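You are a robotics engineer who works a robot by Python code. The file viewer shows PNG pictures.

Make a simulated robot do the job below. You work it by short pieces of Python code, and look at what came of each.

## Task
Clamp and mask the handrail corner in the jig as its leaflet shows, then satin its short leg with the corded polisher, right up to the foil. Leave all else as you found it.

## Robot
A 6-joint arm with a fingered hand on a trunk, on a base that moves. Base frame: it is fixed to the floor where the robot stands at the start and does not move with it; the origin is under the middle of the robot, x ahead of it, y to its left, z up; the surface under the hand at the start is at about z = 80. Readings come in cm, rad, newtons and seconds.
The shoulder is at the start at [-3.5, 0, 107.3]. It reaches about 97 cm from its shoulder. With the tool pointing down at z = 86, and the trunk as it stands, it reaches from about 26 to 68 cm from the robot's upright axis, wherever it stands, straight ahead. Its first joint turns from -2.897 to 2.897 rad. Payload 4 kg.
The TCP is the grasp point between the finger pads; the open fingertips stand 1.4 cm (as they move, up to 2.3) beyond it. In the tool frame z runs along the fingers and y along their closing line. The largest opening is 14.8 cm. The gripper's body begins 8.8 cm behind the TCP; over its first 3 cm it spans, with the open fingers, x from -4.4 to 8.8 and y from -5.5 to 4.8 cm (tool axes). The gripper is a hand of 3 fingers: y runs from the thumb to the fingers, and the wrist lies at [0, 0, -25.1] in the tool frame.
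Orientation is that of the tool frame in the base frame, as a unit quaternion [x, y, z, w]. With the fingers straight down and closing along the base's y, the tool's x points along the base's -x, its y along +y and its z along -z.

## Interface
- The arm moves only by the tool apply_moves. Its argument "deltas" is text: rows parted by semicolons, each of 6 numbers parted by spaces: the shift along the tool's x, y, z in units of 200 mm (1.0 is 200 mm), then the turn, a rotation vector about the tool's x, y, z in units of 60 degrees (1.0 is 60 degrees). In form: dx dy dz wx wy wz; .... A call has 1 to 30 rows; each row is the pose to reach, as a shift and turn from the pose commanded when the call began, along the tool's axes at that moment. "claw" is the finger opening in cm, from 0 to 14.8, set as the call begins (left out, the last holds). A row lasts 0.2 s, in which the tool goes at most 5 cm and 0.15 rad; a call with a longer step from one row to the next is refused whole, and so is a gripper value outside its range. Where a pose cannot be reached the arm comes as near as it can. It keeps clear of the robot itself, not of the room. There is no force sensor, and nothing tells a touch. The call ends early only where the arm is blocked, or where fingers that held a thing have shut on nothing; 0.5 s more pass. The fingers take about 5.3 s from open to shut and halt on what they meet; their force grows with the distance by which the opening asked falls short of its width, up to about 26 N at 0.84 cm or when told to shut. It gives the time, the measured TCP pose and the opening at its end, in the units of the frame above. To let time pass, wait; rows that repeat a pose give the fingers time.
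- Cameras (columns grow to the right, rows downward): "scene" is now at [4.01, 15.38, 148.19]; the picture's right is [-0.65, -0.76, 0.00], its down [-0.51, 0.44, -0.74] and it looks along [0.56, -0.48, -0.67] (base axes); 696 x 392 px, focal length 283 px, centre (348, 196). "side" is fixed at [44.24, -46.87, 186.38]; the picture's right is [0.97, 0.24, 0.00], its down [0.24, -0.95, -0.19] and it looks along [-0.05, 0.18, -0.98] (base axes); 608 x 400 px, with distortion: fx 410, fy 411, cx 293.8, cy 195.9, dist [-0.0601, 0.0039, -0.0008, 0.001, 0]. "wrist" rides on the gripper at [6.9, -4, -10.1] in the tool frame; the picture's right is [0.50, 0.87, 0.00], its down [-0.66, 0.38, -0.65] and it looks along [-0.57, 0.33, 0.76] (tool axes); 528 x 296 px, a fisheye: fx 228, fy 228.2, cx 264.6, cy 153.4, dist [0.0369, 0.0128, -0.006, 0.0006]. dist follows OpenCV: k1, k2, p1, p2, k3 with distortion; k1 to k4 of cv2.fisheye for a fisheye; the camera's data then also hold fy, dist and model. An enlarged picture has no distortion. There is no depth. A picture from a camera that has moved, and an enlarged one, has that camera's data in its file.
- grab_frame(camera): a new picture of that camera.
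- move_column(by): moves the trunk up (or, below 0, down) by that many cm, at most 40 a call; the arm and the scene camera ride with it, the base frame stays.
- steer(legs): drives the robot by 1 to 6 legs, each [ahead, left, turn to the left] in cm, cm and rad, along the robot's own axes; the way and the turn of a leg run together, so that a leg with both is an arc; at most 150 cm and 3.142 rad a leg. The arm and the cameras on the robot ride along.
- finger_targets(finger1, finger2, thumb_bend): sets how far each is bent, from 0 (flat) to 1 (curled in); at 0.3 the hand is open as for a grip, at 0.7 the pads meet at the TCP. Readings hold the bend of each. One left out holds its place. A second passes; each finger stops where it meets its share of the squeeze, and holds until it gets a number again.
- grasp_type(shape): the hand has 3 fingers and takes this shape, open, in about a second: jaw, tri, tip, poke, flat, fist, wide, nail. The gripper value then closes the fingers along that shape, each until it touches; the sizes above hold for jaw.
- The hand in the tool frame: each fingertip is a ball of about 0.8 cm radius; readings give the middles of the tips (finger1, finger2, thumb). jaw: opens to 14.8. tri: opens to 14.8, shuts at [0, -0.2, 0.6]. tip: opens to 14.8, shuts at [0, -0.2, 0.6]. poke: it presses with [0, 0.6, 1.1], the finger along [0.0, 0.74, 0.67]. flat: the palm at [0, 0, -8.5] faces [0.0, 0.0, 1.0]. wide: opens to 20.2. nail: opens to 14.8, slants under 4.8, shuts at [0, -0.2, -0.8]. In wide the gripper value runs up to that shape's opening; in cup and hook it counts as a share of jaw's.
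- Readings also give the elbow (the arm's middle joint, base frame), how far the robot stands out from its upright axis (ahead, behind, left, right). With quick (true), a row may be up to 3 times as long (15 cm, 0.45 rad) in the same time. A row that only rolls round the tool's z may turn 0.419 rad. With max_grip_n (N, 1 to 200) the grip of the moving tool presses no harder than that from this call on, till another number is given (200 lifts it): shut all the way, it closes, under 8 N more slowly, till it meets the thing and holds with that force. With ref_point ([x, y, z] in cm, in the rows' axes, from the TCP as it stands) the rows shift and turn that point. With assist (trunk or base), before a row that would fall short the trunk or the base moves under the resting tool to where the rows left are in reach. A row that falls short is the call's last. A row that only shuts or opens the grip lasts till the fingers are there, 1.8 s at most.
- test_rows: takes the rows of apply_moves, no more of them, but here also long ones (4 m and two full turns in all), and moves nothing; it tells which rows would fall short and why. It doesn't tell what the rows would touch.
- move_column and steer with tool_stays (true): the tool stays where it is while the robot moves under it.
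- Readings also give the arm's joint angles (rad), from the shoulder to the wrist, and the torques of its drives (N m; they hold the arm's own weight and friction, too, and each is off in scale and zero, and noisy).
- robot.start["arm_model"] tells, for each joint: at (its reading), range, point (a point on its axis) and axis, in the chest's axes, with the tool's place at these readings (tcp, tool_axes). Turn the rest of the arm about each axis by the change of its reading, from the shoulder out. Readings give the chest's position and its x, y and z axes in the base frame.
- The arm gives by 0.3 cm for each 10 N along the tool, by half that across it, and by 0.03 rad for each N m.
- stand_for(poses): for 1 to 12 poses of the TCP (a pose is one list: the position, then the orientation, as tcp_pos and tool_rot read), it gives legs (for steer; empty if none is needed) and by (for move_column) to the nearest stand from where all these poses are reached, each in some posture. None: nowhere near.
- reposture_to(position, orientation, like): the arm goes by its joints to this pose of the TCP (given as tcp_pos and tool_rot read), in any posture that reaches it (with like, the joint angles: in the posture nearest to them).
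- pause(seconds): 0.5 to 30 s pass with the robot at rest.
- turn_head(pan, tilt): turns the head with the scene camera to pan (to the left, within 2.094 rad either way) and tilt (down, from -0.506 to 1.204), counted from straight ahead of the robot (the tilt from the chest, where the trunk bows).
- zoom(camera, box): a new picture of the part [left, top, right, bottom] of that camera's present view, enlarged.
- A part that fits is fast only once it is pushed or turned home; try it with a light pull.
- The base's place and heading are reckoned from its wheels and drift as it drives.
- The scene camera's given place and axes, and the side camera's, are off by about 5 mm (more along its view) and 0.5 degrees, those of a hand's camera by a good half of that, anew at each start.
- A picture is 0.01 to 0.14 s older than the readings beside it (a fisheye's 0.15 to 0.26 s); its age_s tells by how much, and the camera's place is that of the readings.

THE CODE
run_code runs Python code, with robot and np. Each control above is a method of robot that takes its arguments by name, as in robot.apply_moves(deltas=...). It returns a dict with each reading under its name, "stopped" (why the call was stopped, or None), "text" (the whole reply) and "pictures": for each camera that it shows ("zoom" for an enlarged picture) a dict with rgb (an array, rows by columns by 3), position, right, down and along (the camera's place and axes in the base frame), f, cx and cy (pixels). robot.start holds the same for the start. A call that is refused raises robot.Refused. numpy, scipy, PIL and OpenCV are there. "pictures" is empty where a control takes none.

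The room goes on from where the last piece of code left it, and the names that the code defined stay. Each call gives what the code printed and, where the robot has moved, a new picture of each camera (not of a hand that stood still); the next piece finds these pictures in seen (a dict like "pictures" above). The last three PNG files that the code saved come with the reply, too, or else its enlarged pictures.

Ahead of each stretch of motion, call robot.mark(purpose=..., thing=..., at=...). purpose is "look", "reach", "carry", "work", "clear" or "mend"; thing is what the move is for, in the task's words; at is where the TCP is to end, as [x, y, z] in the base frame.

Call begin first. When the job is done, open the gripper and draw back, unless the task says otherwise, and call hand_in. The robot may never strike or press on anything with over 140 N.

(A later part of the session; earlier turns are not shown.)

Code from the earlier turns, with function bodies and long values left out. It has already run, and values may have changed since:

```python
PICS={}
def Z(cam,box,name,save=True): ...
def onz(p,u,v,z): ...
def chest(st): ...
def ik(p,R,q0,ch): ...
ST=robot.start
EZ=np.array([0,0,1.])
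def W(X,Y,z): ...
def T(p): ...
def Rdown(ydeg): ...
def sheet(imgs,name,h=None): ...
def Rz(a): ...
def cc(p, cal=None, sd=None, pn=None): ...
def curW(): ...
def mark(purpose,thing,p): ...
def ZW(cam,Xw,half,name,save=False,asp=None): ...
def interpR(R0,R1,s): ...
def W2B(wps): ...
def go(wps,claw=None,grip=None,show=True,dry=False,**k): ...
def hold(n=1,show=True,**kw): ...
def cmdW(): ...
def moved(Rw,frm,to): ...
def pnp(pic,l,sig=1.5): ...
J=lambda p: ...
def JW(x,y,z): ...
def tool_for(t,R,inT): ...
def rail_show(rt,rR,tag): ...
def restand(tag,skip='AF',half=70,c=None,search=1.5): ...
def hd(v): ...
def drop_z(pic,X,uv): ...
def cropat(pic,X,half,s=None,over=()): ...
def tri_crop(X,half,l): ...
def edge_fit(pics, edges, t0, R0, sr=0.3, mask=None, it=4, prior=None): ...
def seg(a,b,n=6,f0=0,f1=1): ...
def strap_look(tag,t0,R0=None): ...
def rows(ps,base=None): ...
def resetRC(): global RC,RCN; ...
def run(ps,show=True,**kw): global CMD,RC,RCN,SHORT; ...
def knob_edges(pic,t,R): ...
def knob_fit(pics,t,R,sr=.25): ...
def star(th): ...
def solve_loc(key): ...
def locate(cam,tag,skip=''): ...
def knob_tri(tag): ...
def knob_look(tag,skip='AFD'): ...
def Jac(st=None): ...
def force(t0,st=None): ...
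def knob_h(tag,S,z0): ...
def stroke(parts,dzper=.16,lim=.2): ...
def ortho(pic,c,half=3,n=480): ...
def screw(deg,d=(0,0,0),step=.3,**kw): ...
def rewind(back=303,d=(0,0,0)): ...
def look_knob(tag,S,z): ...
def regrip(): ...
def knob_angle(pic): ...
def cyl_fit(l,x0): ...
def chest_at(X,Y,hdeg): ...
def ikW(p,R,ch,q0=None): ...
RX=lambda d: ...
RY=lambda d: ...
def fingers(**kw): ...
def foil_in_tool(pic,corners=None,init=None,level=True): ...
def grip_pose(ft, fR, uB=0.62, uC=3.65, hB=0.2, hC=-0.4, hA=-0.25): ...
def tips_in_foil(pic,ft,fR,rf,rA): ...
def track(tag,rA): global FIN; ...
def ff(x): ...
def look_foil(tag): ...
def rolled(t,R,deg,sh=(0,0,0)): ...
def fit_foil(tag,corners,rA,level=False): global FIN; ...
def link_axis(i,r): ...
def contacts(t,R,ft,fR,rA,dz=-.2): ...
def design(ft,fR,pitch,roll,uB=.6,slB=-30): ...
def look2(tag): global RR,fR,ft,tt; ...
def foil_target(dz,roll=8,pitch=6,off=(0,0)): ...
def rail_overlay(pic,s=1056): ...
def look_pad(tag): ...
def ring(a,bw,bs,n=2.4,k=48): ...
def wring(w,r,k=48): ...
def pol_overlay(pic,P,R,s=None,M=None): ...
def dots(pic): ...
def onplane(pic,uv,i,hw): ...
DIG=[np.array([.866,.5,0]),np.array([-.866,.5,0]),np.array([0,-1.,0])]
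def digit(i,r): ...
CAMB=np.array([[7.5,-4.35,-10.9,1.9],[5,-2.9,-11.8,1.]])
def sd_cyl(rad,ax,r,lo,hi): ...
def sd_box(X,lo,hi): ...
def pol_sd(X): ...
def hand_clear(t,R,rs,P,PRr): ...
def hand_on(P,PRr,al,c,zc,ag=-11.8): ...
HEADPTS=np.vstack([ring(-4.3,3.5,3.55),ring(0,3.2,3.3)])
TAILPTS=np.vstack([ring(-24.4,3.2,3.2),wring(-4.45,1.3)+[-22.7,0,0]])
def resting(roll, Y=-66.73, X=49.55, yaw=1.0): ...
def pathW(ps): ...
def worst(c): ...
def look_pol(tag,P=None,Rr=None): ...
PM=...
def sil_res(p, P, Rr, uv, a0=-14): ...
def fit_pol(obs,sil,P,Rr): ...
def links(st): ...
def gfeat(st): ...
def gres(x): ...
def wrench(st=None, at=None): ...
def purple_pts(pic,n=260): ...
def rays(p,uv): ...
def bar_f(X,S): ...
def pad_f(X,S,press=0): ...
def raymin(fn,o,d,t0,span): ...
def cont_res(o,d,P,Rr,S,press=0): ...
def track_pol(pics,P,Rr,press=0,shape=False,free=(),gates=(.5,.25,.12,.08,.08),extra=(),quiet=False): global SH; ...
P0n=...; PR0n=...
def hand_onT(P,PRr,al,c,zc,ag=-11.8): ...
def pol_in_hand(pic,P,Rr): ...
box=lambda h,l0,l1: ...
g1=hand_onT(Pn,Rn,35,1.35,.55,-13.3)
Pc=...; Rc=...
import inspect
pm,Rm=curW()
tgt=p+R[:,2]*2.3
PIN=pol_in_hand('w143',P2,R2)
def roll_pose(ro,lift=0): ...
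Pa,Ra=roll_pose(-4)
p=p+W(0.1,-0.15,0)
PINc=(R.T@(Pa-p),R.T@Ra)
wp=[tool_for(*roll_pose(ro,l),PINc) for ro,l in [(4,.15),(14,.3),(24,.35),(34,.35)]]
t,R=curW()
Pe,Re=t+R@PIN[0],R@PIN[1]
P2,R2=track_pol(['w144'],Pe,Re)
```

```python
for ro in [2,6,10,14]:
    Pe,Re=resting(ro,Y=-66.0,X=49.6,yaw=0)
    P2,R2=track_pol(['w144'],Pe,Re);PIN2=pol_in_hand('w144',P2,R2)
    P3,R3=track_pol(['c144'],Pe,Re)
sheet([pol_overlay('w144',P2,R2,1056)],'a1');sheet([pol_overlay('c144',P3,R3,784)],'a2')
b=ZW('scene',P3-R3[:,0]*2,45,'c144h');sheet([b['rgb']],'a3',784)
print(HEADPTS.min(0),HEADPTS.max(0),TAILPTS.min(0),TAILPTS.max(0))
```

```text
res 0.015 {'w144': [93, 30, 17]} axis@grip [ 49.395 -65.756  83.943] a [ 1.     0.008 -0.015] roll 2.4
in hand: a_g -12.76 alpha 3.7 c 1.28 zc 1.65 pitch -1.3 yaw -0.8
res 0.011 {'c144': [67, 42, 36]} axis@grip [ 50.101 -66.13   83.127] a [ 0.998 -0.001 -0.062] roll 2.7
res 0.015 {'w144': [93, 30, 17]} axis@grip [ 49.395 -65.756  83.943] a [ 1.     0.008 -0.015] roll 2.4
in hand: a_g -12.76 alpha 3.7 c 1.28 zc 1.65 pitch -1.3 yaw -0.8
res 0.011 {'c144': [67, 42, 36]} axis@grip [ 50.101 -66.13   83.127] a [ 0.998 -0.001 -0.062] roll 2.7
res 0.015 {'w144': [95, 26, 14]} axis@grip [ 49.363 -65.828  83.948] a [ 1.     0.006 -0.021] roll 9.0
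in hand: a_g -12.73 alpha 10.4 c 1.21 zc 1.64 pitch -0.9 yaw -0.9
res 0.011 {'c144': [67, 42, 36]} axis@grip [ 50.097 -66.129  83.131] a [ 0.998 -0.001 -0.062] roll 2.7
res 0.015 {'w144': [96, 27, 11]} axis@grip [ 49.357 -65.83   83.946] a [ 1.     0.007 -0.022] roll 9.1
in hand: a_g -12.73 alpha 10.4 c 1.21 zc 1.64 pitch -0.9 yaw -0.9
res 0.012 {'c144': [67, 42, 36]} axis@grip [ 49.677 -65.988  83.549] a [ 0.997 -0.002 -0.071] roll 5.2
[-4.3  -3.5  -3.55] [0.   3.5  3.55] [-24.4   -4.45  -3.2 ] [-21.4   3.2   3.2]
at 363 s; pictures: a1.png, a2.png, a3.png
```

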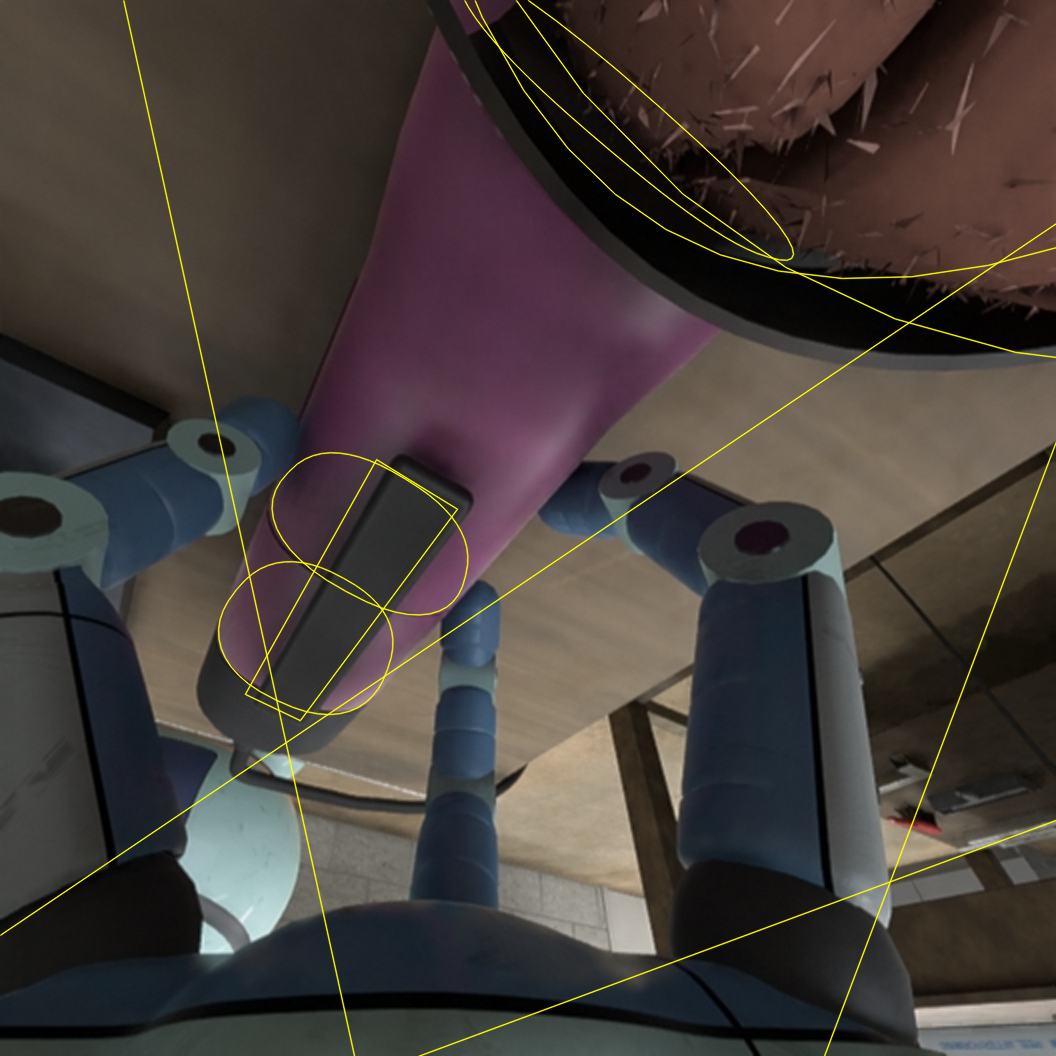

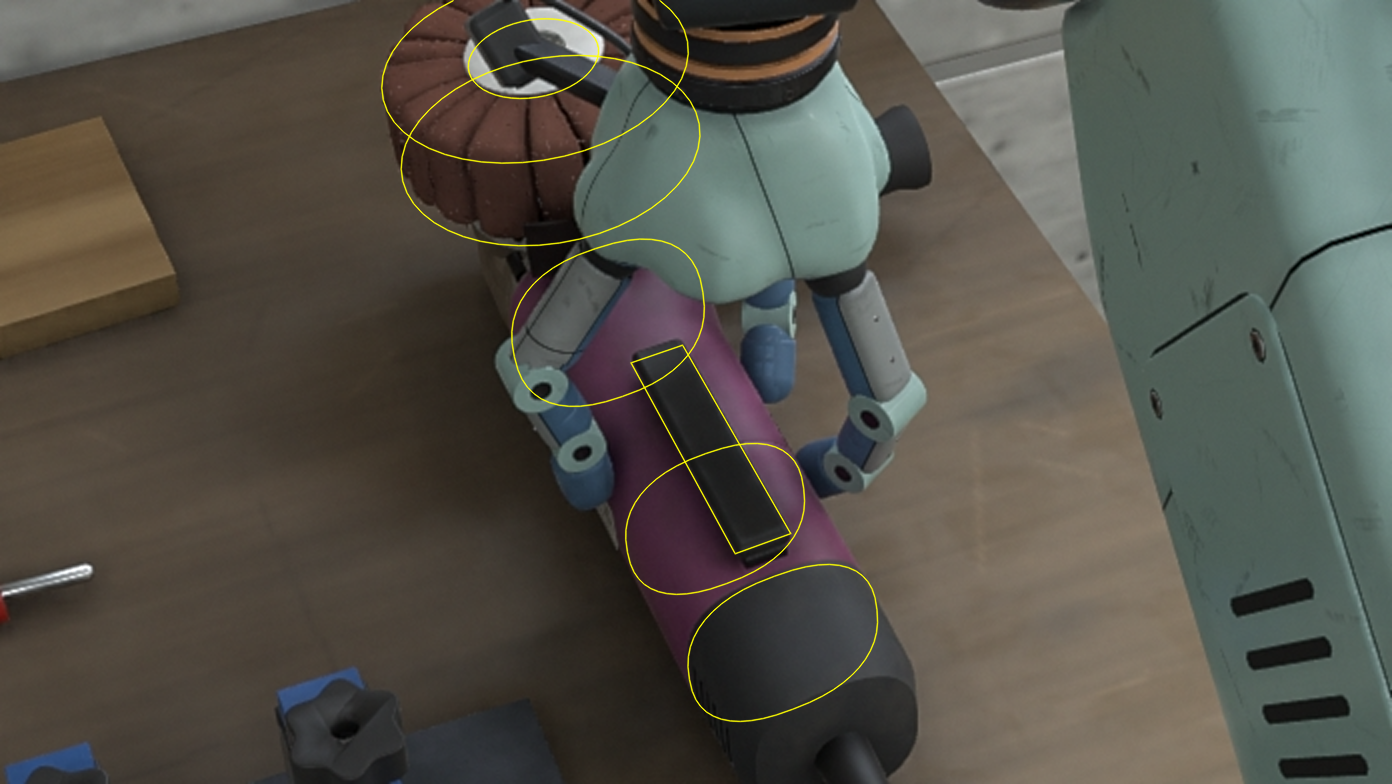

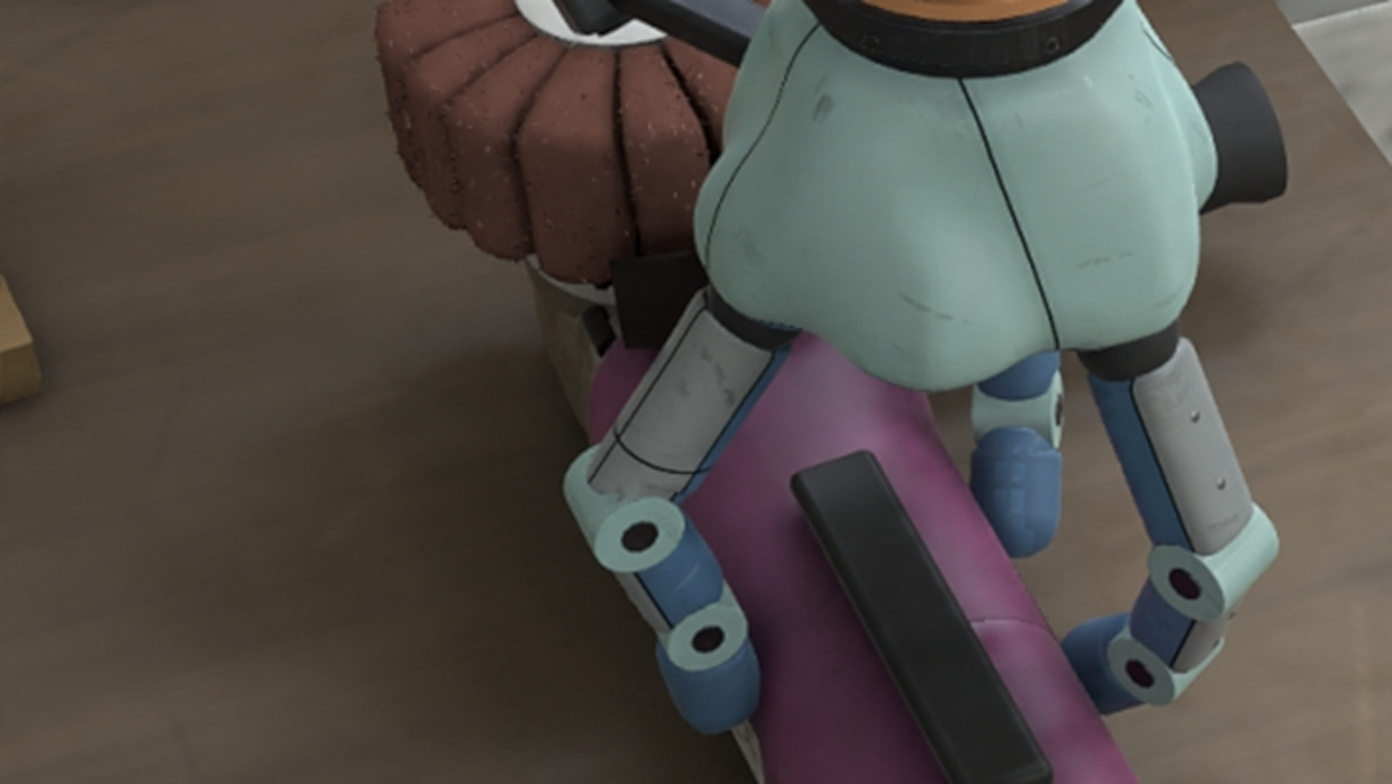

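```python
def ring(s,r,a=-1.3,w=.3): 
    t=np.linspace(0,2*np.pi,30);return np.c_[a+r*np.cos(t),w+r*np.sin(t),np.full(30,s)]
HM=[ring(4.2,2.4),ring(7,1.65),ring(11,1.65),ring(14,1.65),np.array([[-1.3,.3,0],[-1.3,.3,14]])]
for n in ['c120','c125','c126','c127','c128','c129','w120','w121','w122','w128','c40','c41','w40']:
    p=PICS[n];print(n,p['rgb'].shape,p.get('stand'))
sheet([pol_overlay(n,P0n,PR0n,500,HM) for n in ['c120','c125']],'a1')
sheet([pol_overlay(n,P0n,PR0n,500,HM) for n in ['c126','c127']],'a2')
sheet([pol_overlay(n,P0n,PR0n,500,HM) for n in ['w120','w121']],'a3')
print(ST['text'])
```

```text
c120 (392, 696, 3) 3
c125 (392, 696, 3) None
c126 (392, 696, 3) None
c127 (392, 696, 3) None
c128 (392, 696, 3) 3
c129 (392, 696, 3) 3
w120 (528, 528, 3) 3
w121 (528, 528, 3) 3
w122 (528, 528, 3) 3
w128 (528, 528, 3) 3
c40 (392, 696, 3) 2
c41 (392, 696, 3) 2
w40 (528, 528, 3) 2
Traceback (most recent call last):
  File "code190", line 6, in <module>
    sheet([pol_overlay(n,P0n,PR0n,500,HM) for n in ['c120','c125']],'a1')
           ~~~~~~~~~~~^^^^^^^^^^^^^^^^^^^
  File "code162", line 10, in pol_overlay
    p=cc(pic);im=p['rgb'].copy();k=(s or im.shape[0])/im.shape[0];im=cv2.resize(im,None,fx=k,fy=k,interpolation=cv2.INTER_CUBIC)
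  File "code13", line 16, in cc
    M=np.c_[p['right'],p['down'],p['along']];c=cal[p['cam']]+pn.get(pkey(p),0)
                                                                    ~~~~^^^
  File "code13", line 11, in pkey
    def pkey(p): return (p['cam'],round(p['st']['time_s'],2)) if p['cam']!='side' else None
                                        ~^^^^^^
KeyError: 'st'
at 363 s; pictures: none, as the robot has not moved
```

```python
sheet([pol_overlay(n,P0n,PR0n,784,HM) for n in ['c120']],'a1')
sheet([pol_overlay(n,P0n,PR0n,784,HM) for n in ['c129']],'a2')
sheet([pol_overlay(n,P0n,PR0n,784,HM) for n in ['w120','w128']],'a3')
print(ST['text'])
```

```text
time_s: 362.5
tcp_pos: [21.22, -79.39, 85.67]
tool_rot: [0.985, -0.169, -0.015, -0.019]
gripper_width: 6.61
shape: jaw
bend: [0.6, 0.59, 0.47]
fingertips: [[2.01, 2.22, 0.25], [-2.19, 2.11, 0.42], [0.01, -4.74, 0.52]]
joint angles: [0.447, 0.651, 0.0, 1.482, 0.127, 0.901, 1.365]
joint torques: [-2.22, -18.34, -1.61, -3.32, 1.72, 0.31, -0.11]
elbow: [-3.25, -66.33, 130.29]
joints allow a turn about the tool's z of: [1.571, -4.363]
trunk travel left (down, up): [-22.5, 9.2]
robot x, y, heading: [-26.49, -54.89, -0.024]
stands out: [59.4, 30.3, 36.1, 30.3]
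chest position: [-33.11, -54.62, 107.8]
chest axes: [[0.9856, -0.0231, -0.1677], [0.0234, 0.9997, 0.0001], [0.1676, -0.0041, 0.9858]]
head pan, tilt: [-0.71, 0.737]
at 363 s; pictures: a1.png, a2.png, a3.png
```

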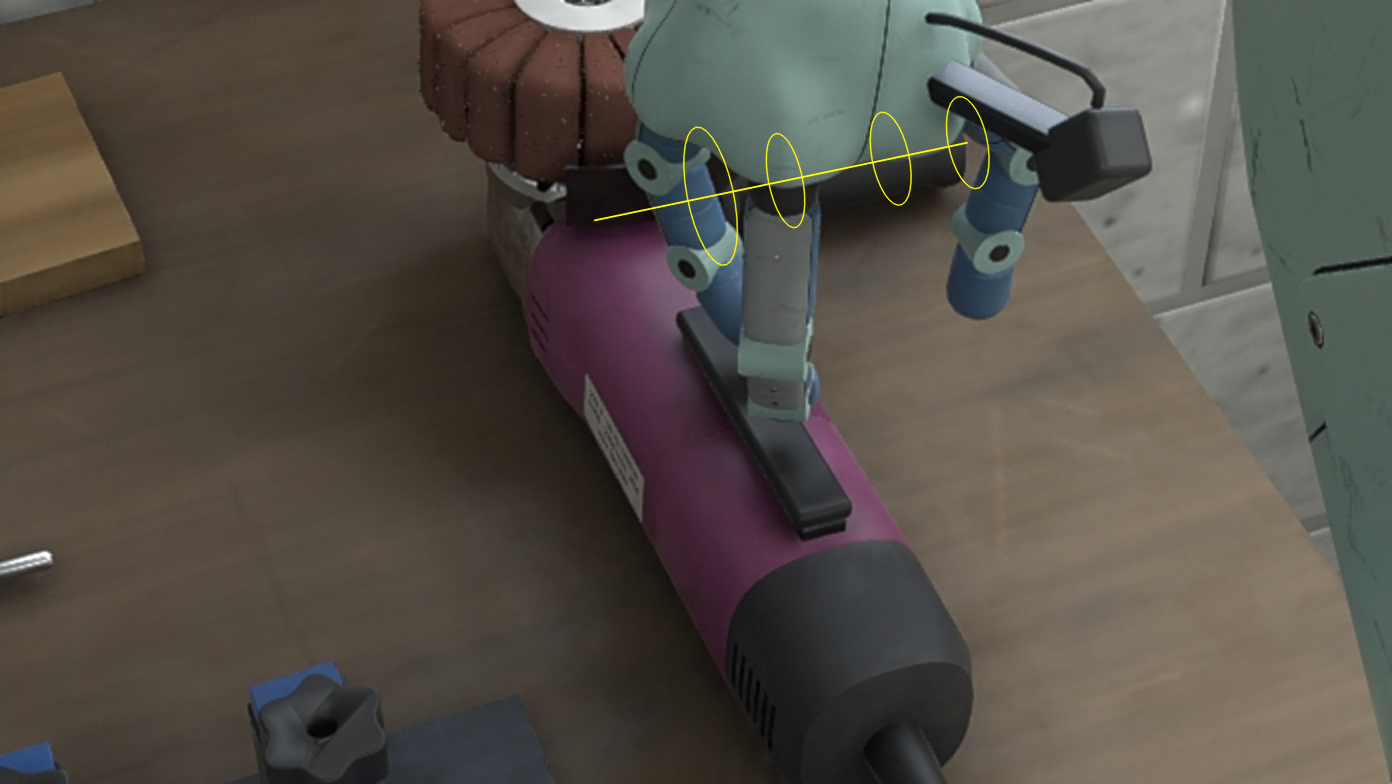

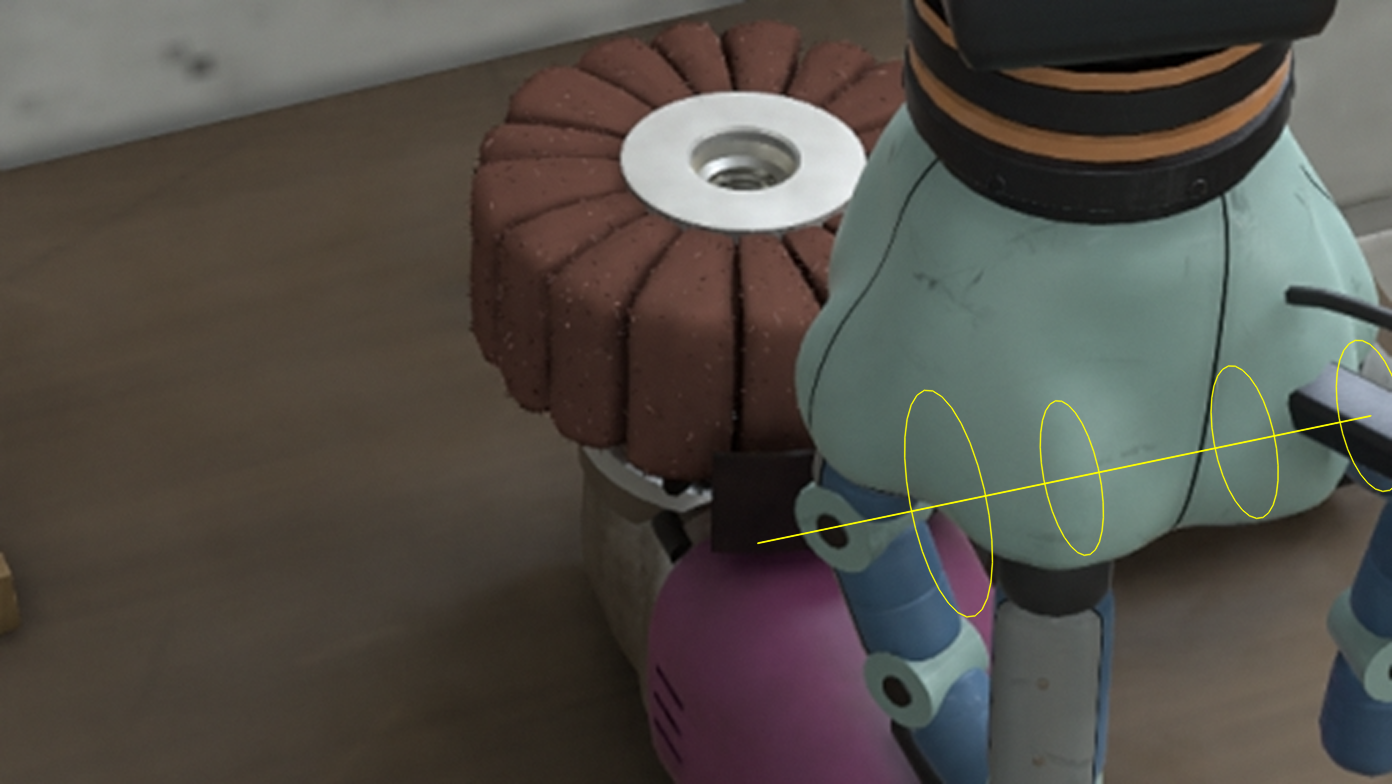

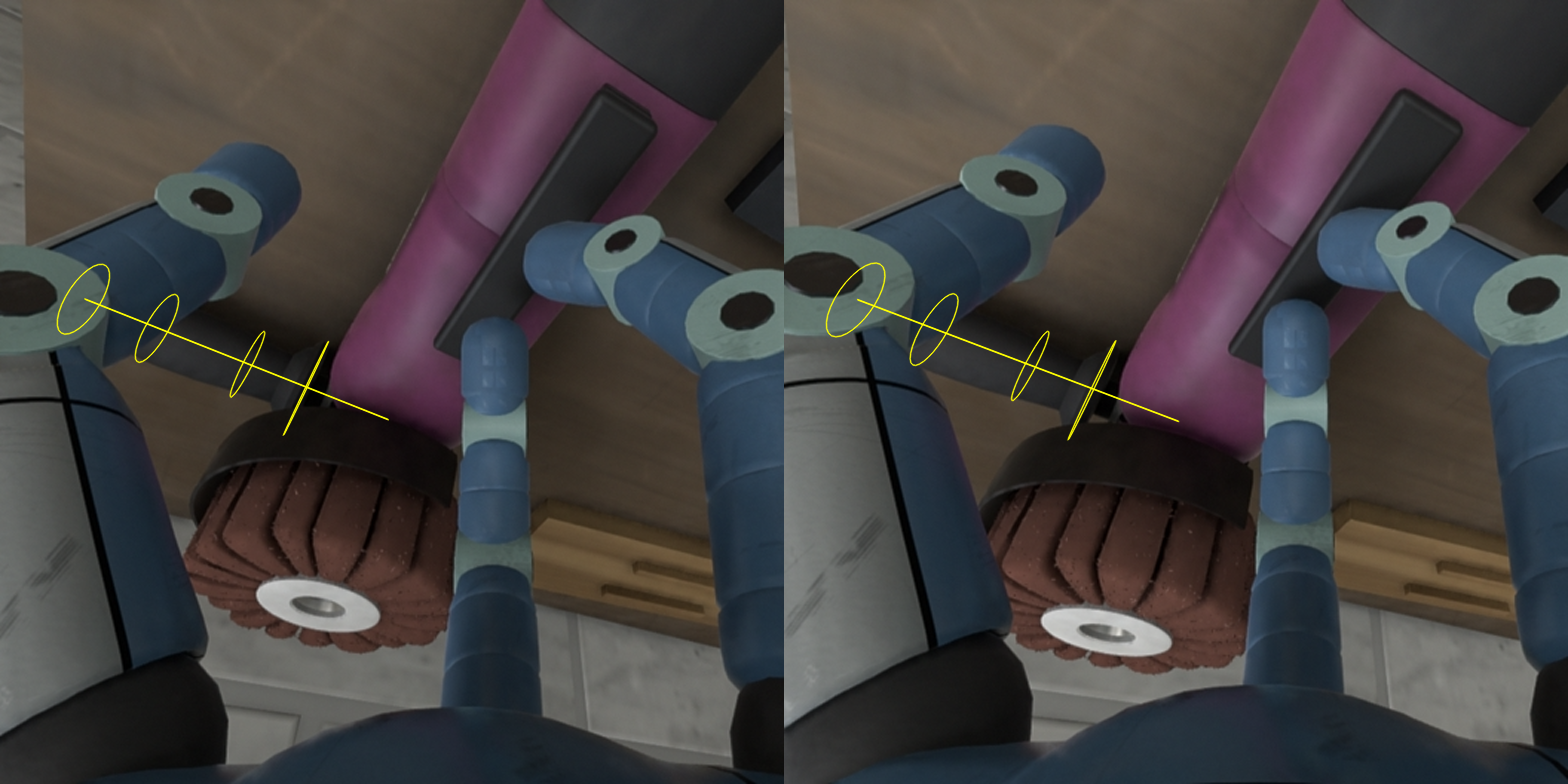

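```python
def hand_onH(P,Rr,tilt,pitch=15,sg=11,dw=-.15,rc=2.8):
    # thumb + finger1 pinch across the side handle; tilt: lean of the wrist toward +Y (deg)
    yaw=np.arctan2(T(Rr[:,0])[1],T(Rr[:,0])[0]);R=Rz(yaw)@RX(-tilt)@RY(-pitch)@Rdown(-30)
    m=(DIG[0]+DIG[2])/2*rc+[0,0,.58];return P+Rr@np.array([-1.3,.3+dw,sg])-R@m,R
Pb,Rb=P0n+W(0,-1.7,0),PR0n
for tilt in [-5,-10,-15]:
  for pitch in [0,8,15]:
    t,R=hand_onH(Pb,Rb,tilt,pitch);print(tilt,pitch,T(t),T(R[:,2]),T(R@DIG[2]),hand_clear(t,R,5.8,Pb,Rb));print(ik(*W2B([(t,R)])[0],np.array(ST['joint angles']),chest(ST)))
p=PICS['c143']
for uv in [(930,170),(1100,375),(1250,560),(1385,720)]: print(T(onz(cc('c143'),uv[0]/2,uv[1]/2,80)))
print(CAMB)
```

```text
-5 0 [ 60.321 -80.789  82.992] [-0.002  0.087 -0.996] [-0.875  0.482  0.044] {'f1': {}, 'f2': {'table': 1.16}, 'th': {}, 'body': {}, 'cam': {'wheel': 0.88}}
(array([0.64 , 1.201, 0.   , 0.467, 0.187, 1.368, 0.171]), np.float64(4.631612110413587e-14))
-5 8 [ 60.241 -80.79   82.986] [ 0.138  0.089 -0.986] [-0.867  0.493 -0.076] {'f1': {}, 'f2': {'table': 1.16}, 'th': {'table': 1.22}, 'body': {}, 'cam': {'wheel': 0.69}}
(array([0.656, 1.009, 0.   , 0.879, 0.267, 1.029, 0.081]), np.float64(2.8234567798687018e-14))
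-5 15 [ 60.171 -80.79   82.972] [ 0.257  0.089 -0.962] [-0.846  0.502 -0.18 ] {'f1': {}, 'f2': {'table': 1.16}, 'th': {'table': 0.62}, 'body': {}, 'cam': {'wheel': 0.48}}
(array([ 0.669,  0.918,  0.   ,  1.093,  0.374,  0.808, -0.027]), np.float64(1.3044429789006984e-13))
-10 0 [ 60.322 -80.824  82.864] [-0.003  0.174 -0.985] [-0.875  0.476  0.087] {'f1': {}, 'f2': {'table': 0.54}, 'th': {}, 'body': {}, 'cam': {'wheel': 1.46}}
(array([0.669, 1.333, 0.   , 0.211, 0.269, 1.525, 0.161]), np.float64(0.08202075920309125))
-10 8 [ 60.241 -80.824  82.859] [ 0.136  0.175 -0.975] [-0.867  0.497 -0.032] {'f1': {}, 'f2': {'table': 0.54}, 'th': {'table': 1.36}, 'body': {}, 'cam': {'wheel': 1.33}}
(array([0.685, 1.049, 0.   , 0.814, 0.357, 1.1  , 0.029]), np.float64(1.853615617391771e-14))
-10 15 [ 60.172 -80.823  82.845] [ 0.256  0.172 -0.951] [-0.846  0.516 -0.134] {'f1': {}, 'f2': {'table': 0.53}, 'th': {'table': 0.76}, 'body': {}, 'cam': {'wheel': 1.29}}
(array([ 0.699,  0.95 ,  0.   ,  1.043,  0.472,  0.881, -0.091]), np.float64(1.567112208517179e-10))
-15 0 [ 60.322 -80.847  82.734] [-0.005  0.259 -0.966] [-0.875  0.467  0.129] {'f1': {}, 'f2': {'table': -0.08}, 'th': {}, 'body': {}, 'cam': {}}
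(array([0.696, 1.344, 0.   , 0.211, 0.352, 1.543, 0.13 ]), np.float64(0.6548904827293747))
-15 8 [ 60.242 -80.847  82.729] [ 0.134  0.259 -0.957] [-0.867  0.498  0.013] {'f1': {}, 'f2': {'table': -0.08}, 'th': {'table': 1.5}, 'body': {}, 'cam': {}}
(array([ 0.713,  1.097,  0.   ,  0.738,  0.439,  1.179, -0.009]), np.float64(4.340510204028703e-14))
-15 15 [ 60.172 -80.844  82.715] [ 0.254  0.255 -0.933] [-0.846  0.525 -0.087] {'f1': {}, 'f2': {'table': -0.08}, 'th': {'table': 0.92}, 'body': {}, 'cam': {}}
(array([ 0.727,  0.989,  0.   ,  0.988,  0.556,  0.959, -0.137]), np.float64(2.6176269045159177e-14))
[ 61.61  -82.574  80.   ]
[ 49.452 -83.523  80.   ]
[ 40.062 -84.152  80.   ]
[ 32.836 -84.788  80.   ]
[[  7.5   -4.35 -10.9    1.9 ]
 [  5.    -2.9  -11.8    1.  ]]
at 363 s; pictures: none, as the robot has not moved
```

```python
p,R=cmdW();ax=W(49.5,-65.9,83.8)
g=moved(RX(5),ax,ax+W(0,-2.6,-0.15))
mark('mend','corded polisher',g[0])
go([g],v=1.0,w=.07);print(wrench())
hold(1,claw=10);print(wrench())
Pe,Re=P0n+W(0,-1.4,0),PR0n
look_pol('145',Pe,Re)
P2,R2=track_pol(['w145'],Pe,Re);PIN2=pol_in_hand('w145',P2,R2);P3,R3=track_pol(['w145','c145'],P2,R2)
```

```text
rows 4 max err 0.00 qmin [0.456 0.656 0.    1.462 0.142 0.898 1.222] qmax [0.524 0.679 0.    1.487 0.235 0.93  1.349] qend [0.524 0.679 0.    1.462 0.235 0.93  1.222]
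t 364.5 stopped None | TCP(table) [ 48.338 -69.352  85.4  ] head -88.7 z-axis [-0.035  0.125 -0.992] meas-cmd [0.025 0.25  0.228] rot err [ 0.012  0.007 -0.004] w 6.31
  tips [[1.4, 1.66, 0.26], [-1.33, 1.7, 0.17], [-0.01, -5.1, 0.59]] bend [0.65, 0.65, 0.46]
  q [0.527, 0.675, 0.0, 1.459, 0.253, 0.934, 1.206] tq [6.88, -15.75, -1.58, -2.81, -1.5, -0.59, 0.1] chest [-33.12, -54.51, 107.75] base [-26.49, -54.89, -0.024]
(array([-1. ,  6.9, 10.3]), array([ 23., -50.,   6.]))
t 366.2 stopped None | TCP(table) [ 48.328 -69.634  85.02 ] head -88.8 z-axis [-0.04   0.108 -0.993] meas-cmd [ 0.016 -0.033 -0.152] rot err [-0.005  0.002 -0.001] w 10.06
  tips [[4.96, 2.85, 0.55], [-4.91, 2.86, 0.55], [0.0, -5.82, 0.58]] bend [0.43, 0.43, 0.42]
  q [0.524, 0.679, 0.0, 1.464, 0.232, 0.923, 1.223] tq [3.41, -21.83, -1.84, -5.14, 0.27, 0.12, 0.0] chest [-33.11, -54.52, 107.68] base [-26.49, -54.89, -0.024]
(array([-0.2,  0.4,  0. ]), array([-23., -10.,   2.]))
Traceback (most recent call last):
  File "code193", line 8, in <module>
    P2,R2=track_pol(['w145'],Pe,Re);PIN2=pol_in_hand('w145',P2,R2);P3,R3=track_pol(['w145','c145'],P2,R2)
          ~~~~~~~~~^^^^^^^^^^^^^^^^
  File "code178", line 12, in track_pol
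    r=cont_res(o,d,*un(x,n),press);j=abs(r).argmin(1);m=abs(r).min(1)<g;A[n]=(o,d[m],j[m])
TypeError: ring() takes from 2 to 4 positional arguments but 5 were given
at 366 s; pictures: scene, wrist, side, a1.png, a2.png
```

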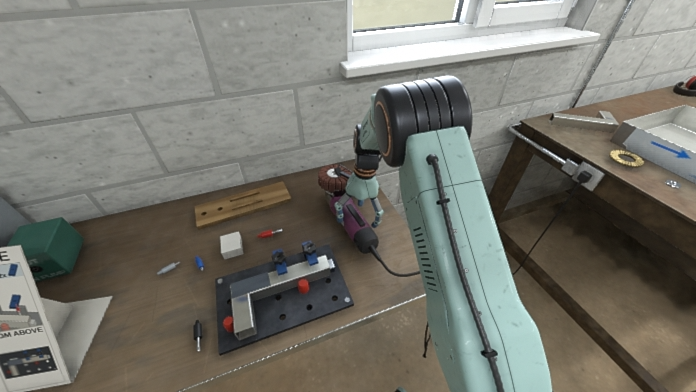

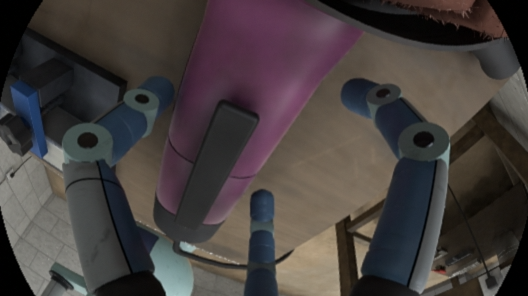

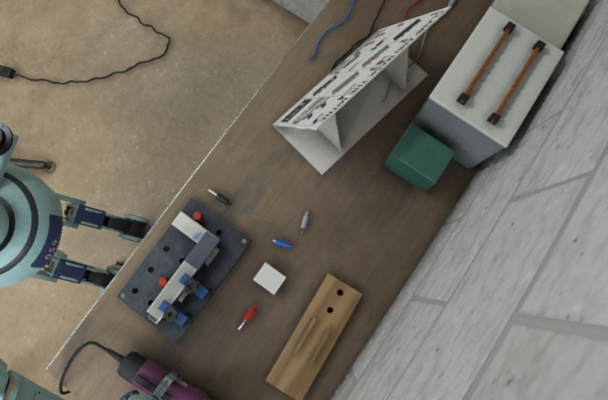

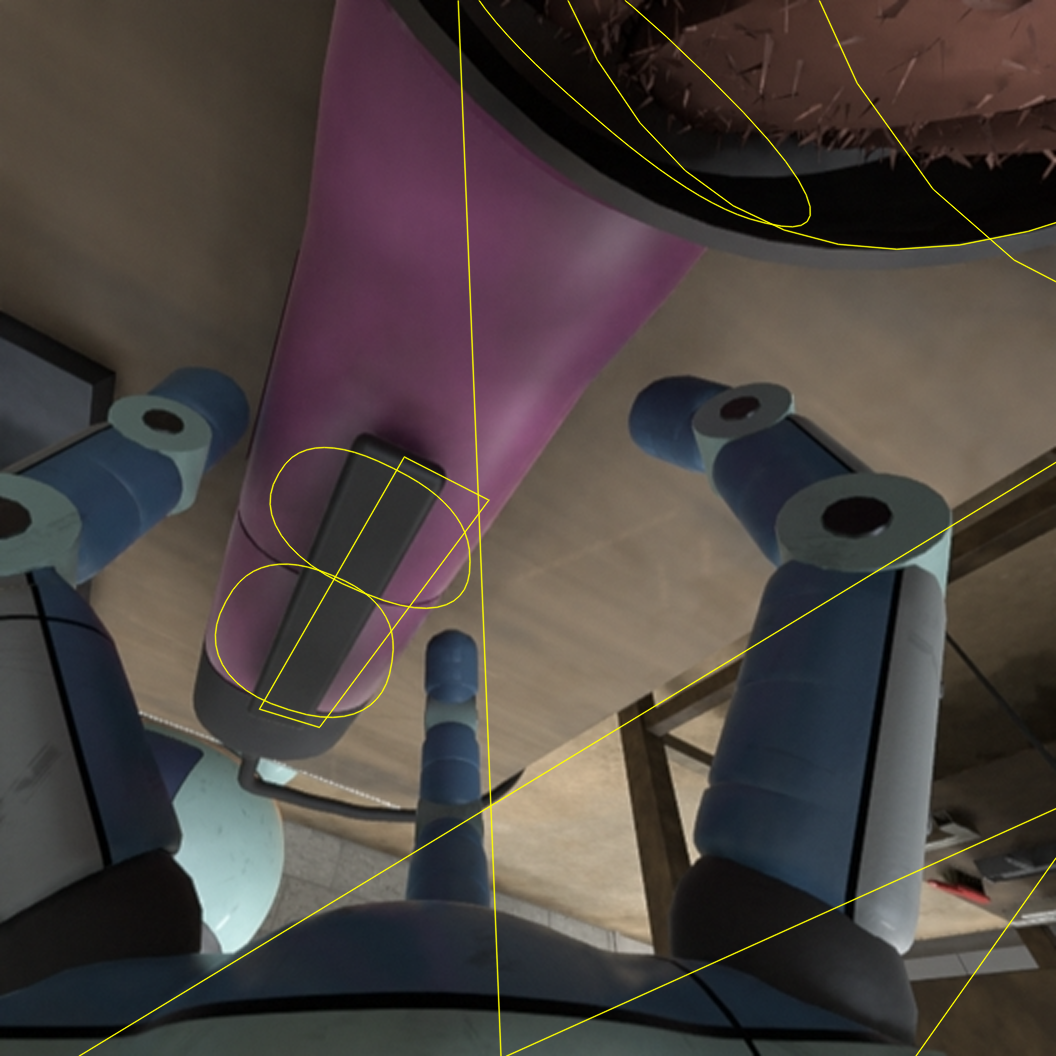

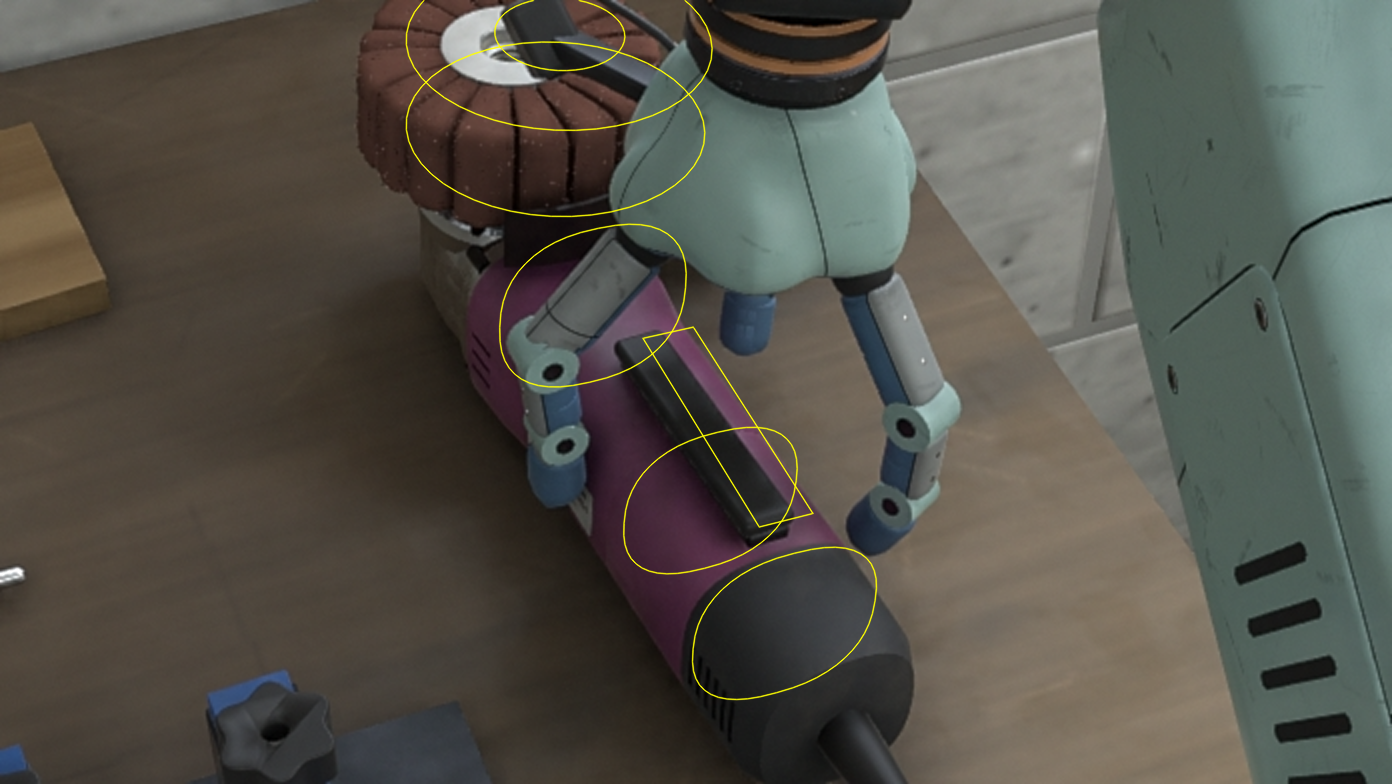

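```python
import linecache,re
hring=ring
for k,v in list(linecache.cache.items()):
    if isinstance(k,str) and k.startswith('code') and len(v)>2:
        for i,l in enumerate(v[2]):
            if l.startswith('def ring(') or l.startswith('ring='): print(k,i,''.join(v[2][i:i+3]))
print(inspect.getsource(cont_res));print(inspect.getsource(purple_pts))
```

```text
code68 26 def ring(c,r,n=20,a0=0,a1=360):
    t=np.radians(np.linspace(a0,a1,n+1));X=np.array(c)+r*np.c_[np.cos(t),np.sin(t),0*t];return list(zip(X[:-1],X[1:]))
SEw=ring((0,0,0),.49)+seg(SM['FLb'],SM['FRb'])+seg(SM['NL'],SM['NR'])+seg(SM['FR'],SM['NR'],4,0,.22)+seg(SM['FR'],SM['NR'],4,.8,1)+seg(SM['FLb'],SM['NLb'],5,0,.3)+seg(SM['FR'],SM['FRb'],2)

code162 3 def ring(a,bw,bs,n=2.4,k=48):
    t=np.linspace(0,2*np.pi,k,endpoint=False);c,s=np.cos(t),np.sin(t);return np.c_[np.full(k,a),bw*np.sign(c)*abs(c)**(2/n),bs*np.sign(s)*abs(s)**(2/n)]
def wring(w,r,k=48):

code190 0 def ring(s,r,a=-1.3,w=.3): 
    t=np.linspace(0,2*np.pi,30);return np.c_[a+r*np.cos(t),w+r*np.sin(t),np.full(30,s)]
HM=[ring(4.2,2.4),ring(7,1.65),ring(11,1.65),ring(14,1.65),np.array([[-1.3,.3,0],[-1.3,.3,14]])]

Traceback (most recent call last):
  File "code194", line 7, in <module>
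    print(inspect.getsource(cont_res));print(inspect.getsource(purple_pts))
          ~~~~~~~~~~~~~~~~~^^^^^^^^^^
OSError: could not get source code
at 366 s; pictures: none, as the robot has not moved
```

```python
def ring(a,bw,bs,n=2.4,k=48):
    t=np.linspace(0,2*np.pi,k,endpoint=False);c,s=np.cos(t),np.sin(t);return np.c_[np.full(k,a),bw*np.sign(c)*abs(c)**(2/n),bs*np.sign(s)*abs(s)**(2/n)]
for ro in [-4,0,4]:
    Pe,Re=resting(ro,Y=-67.6,X=49.5,yaw=4)
    P2,R2=track_pol(['w145'],Pe,Re);PIN2=pol_in_hand('w145',P2,R2);P3,R3=track_pol(['c145'],Pe,Re);P4,R4=track_pol(['w145','c145'],P2,R2)
sheet([pol_overlay('w145',P2,R2,1056)],'a1');sheet([pol_overlay('c145',P3,R3,784)],'a2')
b=Z('wrist',[400,0,528,110],'w145h',False);sheet([pol_overlay('w145h',P2,R2,700,HM)],'a3')
```

```text
res 0.019 {'w145': [124, 35, 15]} axis@grip [ 49.641 -67.443  84.031] a [ 0.997  0.08  -0.016] roll -6.4
in hand: a_g -13.28 alpha -0.1 c 2.12 zc 1.33 pitch -0.7 yaw 3.5
res 0.011 {'c145': [77, 70, 36]} axis@grip [ 49.666 -67.407  83.562] a [ 0.995  0.07  -0.071] roll -4.7
res 0.012 {'w145': [57, 2, 8], 'c145': [79, 65, 36]} axis@grip [ 49.719 -67.318  83.76 ] a [ 0.996  0.079 -0.05 ] roll -4.6
res 0.017 {'w145': [125, 41, 8]} axis@grip [ 49.556 -67.519  84.016] a [ 0.997  0.079 -0.022] roll -0.0
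in hand: a_g -13.19 alpha 6.4 c 2.05 zc 1.33 pitch -0.4 yaw 3.4
res 0.011 {'c145': [77, 70, 36]} axis@grip [ 49.666 -67.407  83.562] a [ 0.995  0.07  -0.071] roll -4.7
res 0.012 {'w145': [55, 2, 11], 'c145': [78, 64, 36]} axis@grip [ 49.676 -67.319  83.772] a [ 0.996  0.077 -0.054] roll -4.5
res 0.017 {'w145': [125, 41, 8]} axis@grip [ 49.556 -67.519  84.016] a [ 0.997  0.079 -0.022] roll -0.0
in hand: a_g -13.19 alpha 6.4 c 2.05 zc 1.33 pitch -0.4 yaw 3.4
res 0.011 {'c145': [77, 70, 36]} axis@grip [ 49.666 -67.407  83.562] a [ 0.995  0.07  -0.071] roll -4.7
res 0.012 {'w145': [55, 2, 11], 'c145': [78, 64, 36]} axis@grip [ 49.676 -67.319  83.772] a [ 0.996  0.077 -0.054] roll -4.5
Traceback (most recent call last):
  File "code195", line 7, in <module>
    b=Z('wrist',[400,0,528,110],'w145h',False);sheet([pol_overlay('w145h',P2,R2,700,HM)],'a3')
                                                      ~~~~~~~~~~~^^^^^^^^^^^^^^^^^^^^^^
  File "code162", line 10, in pol_overlay
    p=cc(pic);im=p['rgb'].copy();k=(s or im.shape[0])/im.shape[0];im=cv2.resize(im,None,fx=k,fy=k,interpolation=cv2.INTER_CUBIC)
  File "code13", line 16, in cc
    M=np.c_[p['right'],p['down'],p['along']];c=cal[p['cam']]+pn.get(pkey(p),0)
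                                                                    ~~~~^^^
  File "code13", line 11, in pkey
    def pkey(p): return (p['cam'],round(p['st']['time_s'],2)) if p['cam']!='side' else None
                                        ~^^^^^^
KeyError: 'st'
at 366 s; pictures: a1.png, a2.png
```

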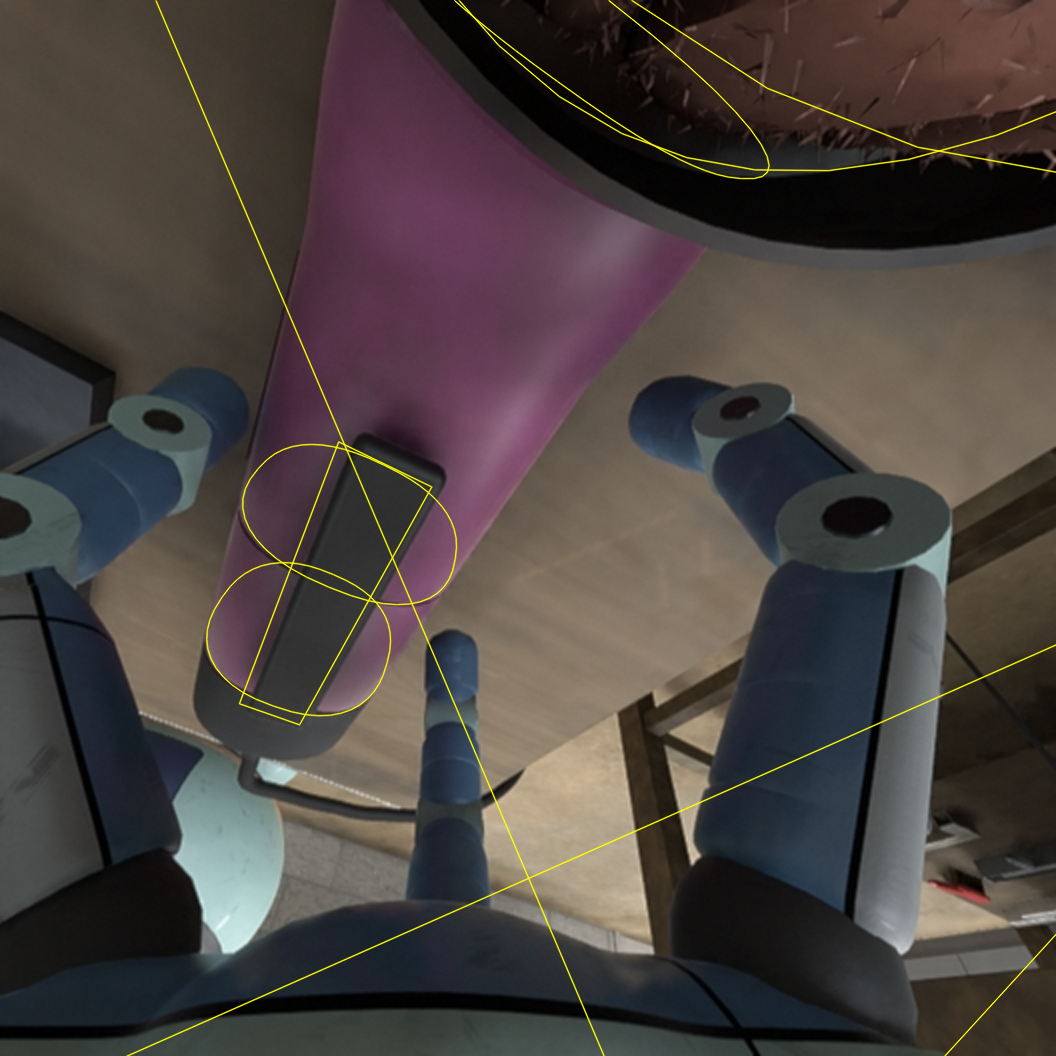

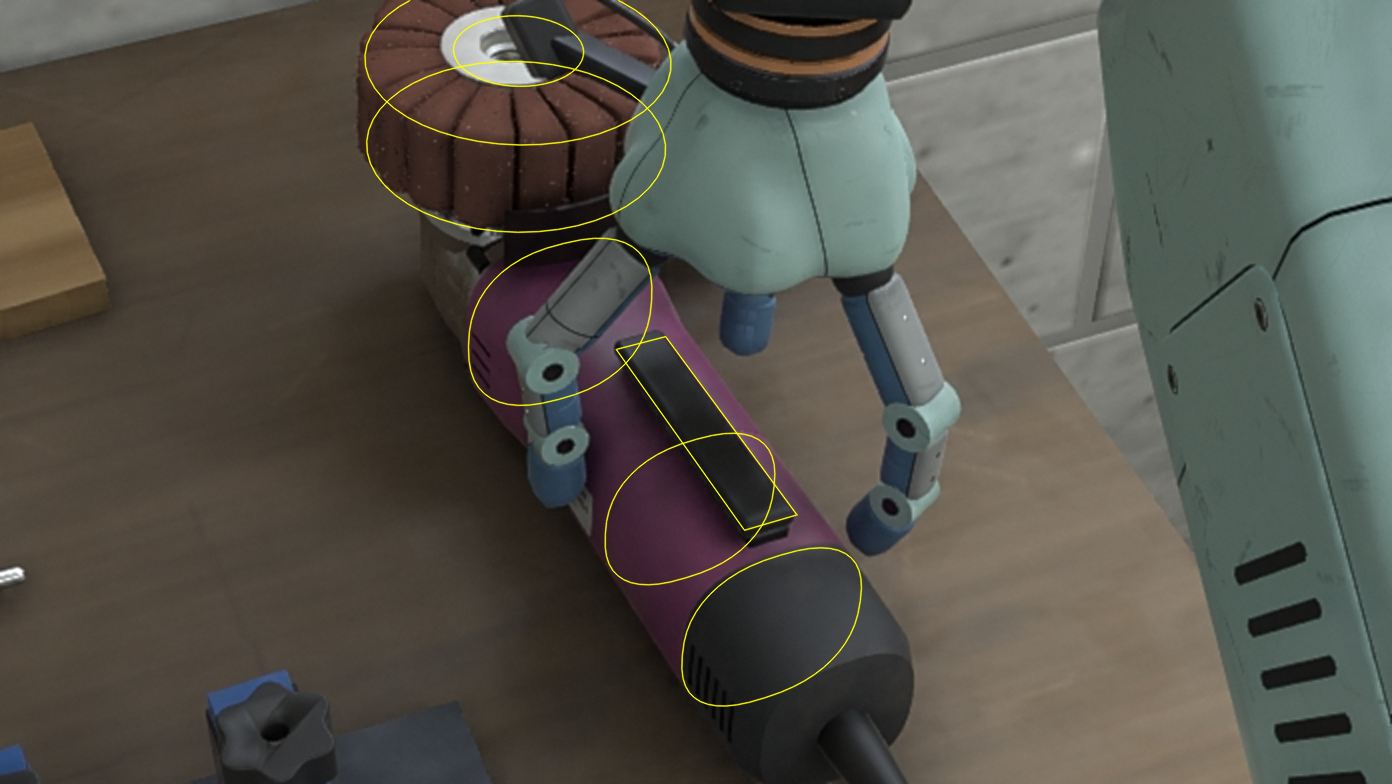

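```python
Pb,Rb=P4,R4
gH=hand_onH(Pb,Rb,-10,9,sg=11);pre=(gH[0]-gH[1][:,2]*3.5,gH[1])
p,R=cmdW()
wp=[(p+W(0,0.3,5.8),interpR(R,pre[1],.12)),(W(53.5,-79.5,91.0),interpR(R,pre[1],.6)),pre]
ps=go(wp,dry=True,blend=3)
for t,R_ in pathW(ps): print(T(t).round(1),worst(hand_clear(t,R_,5.8,Pb,Rb)))
```

```text
rows 15 max err 0.00 qmin [ 0.526  0.594  0.     0.826  0.229  0.94  -0.009] qmax [0.689 0.992 0.    1.465 0.361 1.137 1.21 ] qend [ 0.677  0.992  0.     0.826  0.361  1.137 -0.009]
[ 48.3 -69.6  85.8] (0.24, 'th', 'barrel')
[ 48.3 -69.5  86.9] (0.85, 'th', 'barrel')
[ 48.3 -69.4  88.5] (9, '', '')
[ 48.5 -69.7  90.1] (9, '', '')
[ 49.2 -71.   91. ] (9, '', '')
[ 50.3 -73.1  91. ] (9, '', '')
[ 51.5 -75.6  91. ] (9, '', '')
[ 52.8 -78.   91. ] (9, '', '')
[ 54.3 -79.4  90.4] (9, '', '')
[ 56.  -79.5  89.3] (9, '', '')
[ 57.4 -79.5  88.3] (9, '', '')
[ 58.6 -79.6  87.5] (9, '', '')
[ 59.5 -79.6  86.9] (9, '', '')
[ 60.2 -79.6  86.4] (9, '', '')
[ 60.5 -79.6  86.2] (9, '', '')
at 366 s; pictures: none, as the robot has not moved
```

```python
mark('reach','side handle of the corded polisher',gH[0])
go(wp,blend=3);print(wrench())
look_pol('146')
sheet([pol_overlay('w146',Pb,Rb,1056,HM)],'a1');sheet([pol_overlay('c146',Pb,Rb,784,HM+PM)],'a2')
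```

```text
rows 15 max err 0.00 qmin [ 0.526  0.594  0.     0.826  0.229  0.94  -0.009] qmax [0.689 0.992 0.    1.465 0.361 1.137 1.21 ] qend [ 0.677  0.992  0.     0.826  0.361  1.137 -0.009]
t 369.6 stopped None | TCP(table) [ 60.6   -79.676  85.91 ] head -26.6 z-axis [ 0.141  0.179 -0.974] meas-cmd [ 0.133 -0.1   -0.307] rot err [-0.    -0.005 -0.   ] w 9.99
  tips [[4.96, 2.85, 0.55], [-4.93, 2.91, 0.62], [0.0, -5.82, 0.58]] bend [0.43, 0.43, 0.43]
  q [0.675, 0.998, 0.0, 0.822, 0.358, 1.133, -0.007] tq [4.08, -26.0, -1.45, -5.99, 0.53, -0.01, -0.06] chest [-33.11, -54.52, 107.68] base [-26.49, -54.89, -0.024]
(array([ 2.7, -0.7, -0.4]), array([-3., 76., 10.]))
at 370 s; pictures: scene, wrist, side, a1.png, a2.png
```

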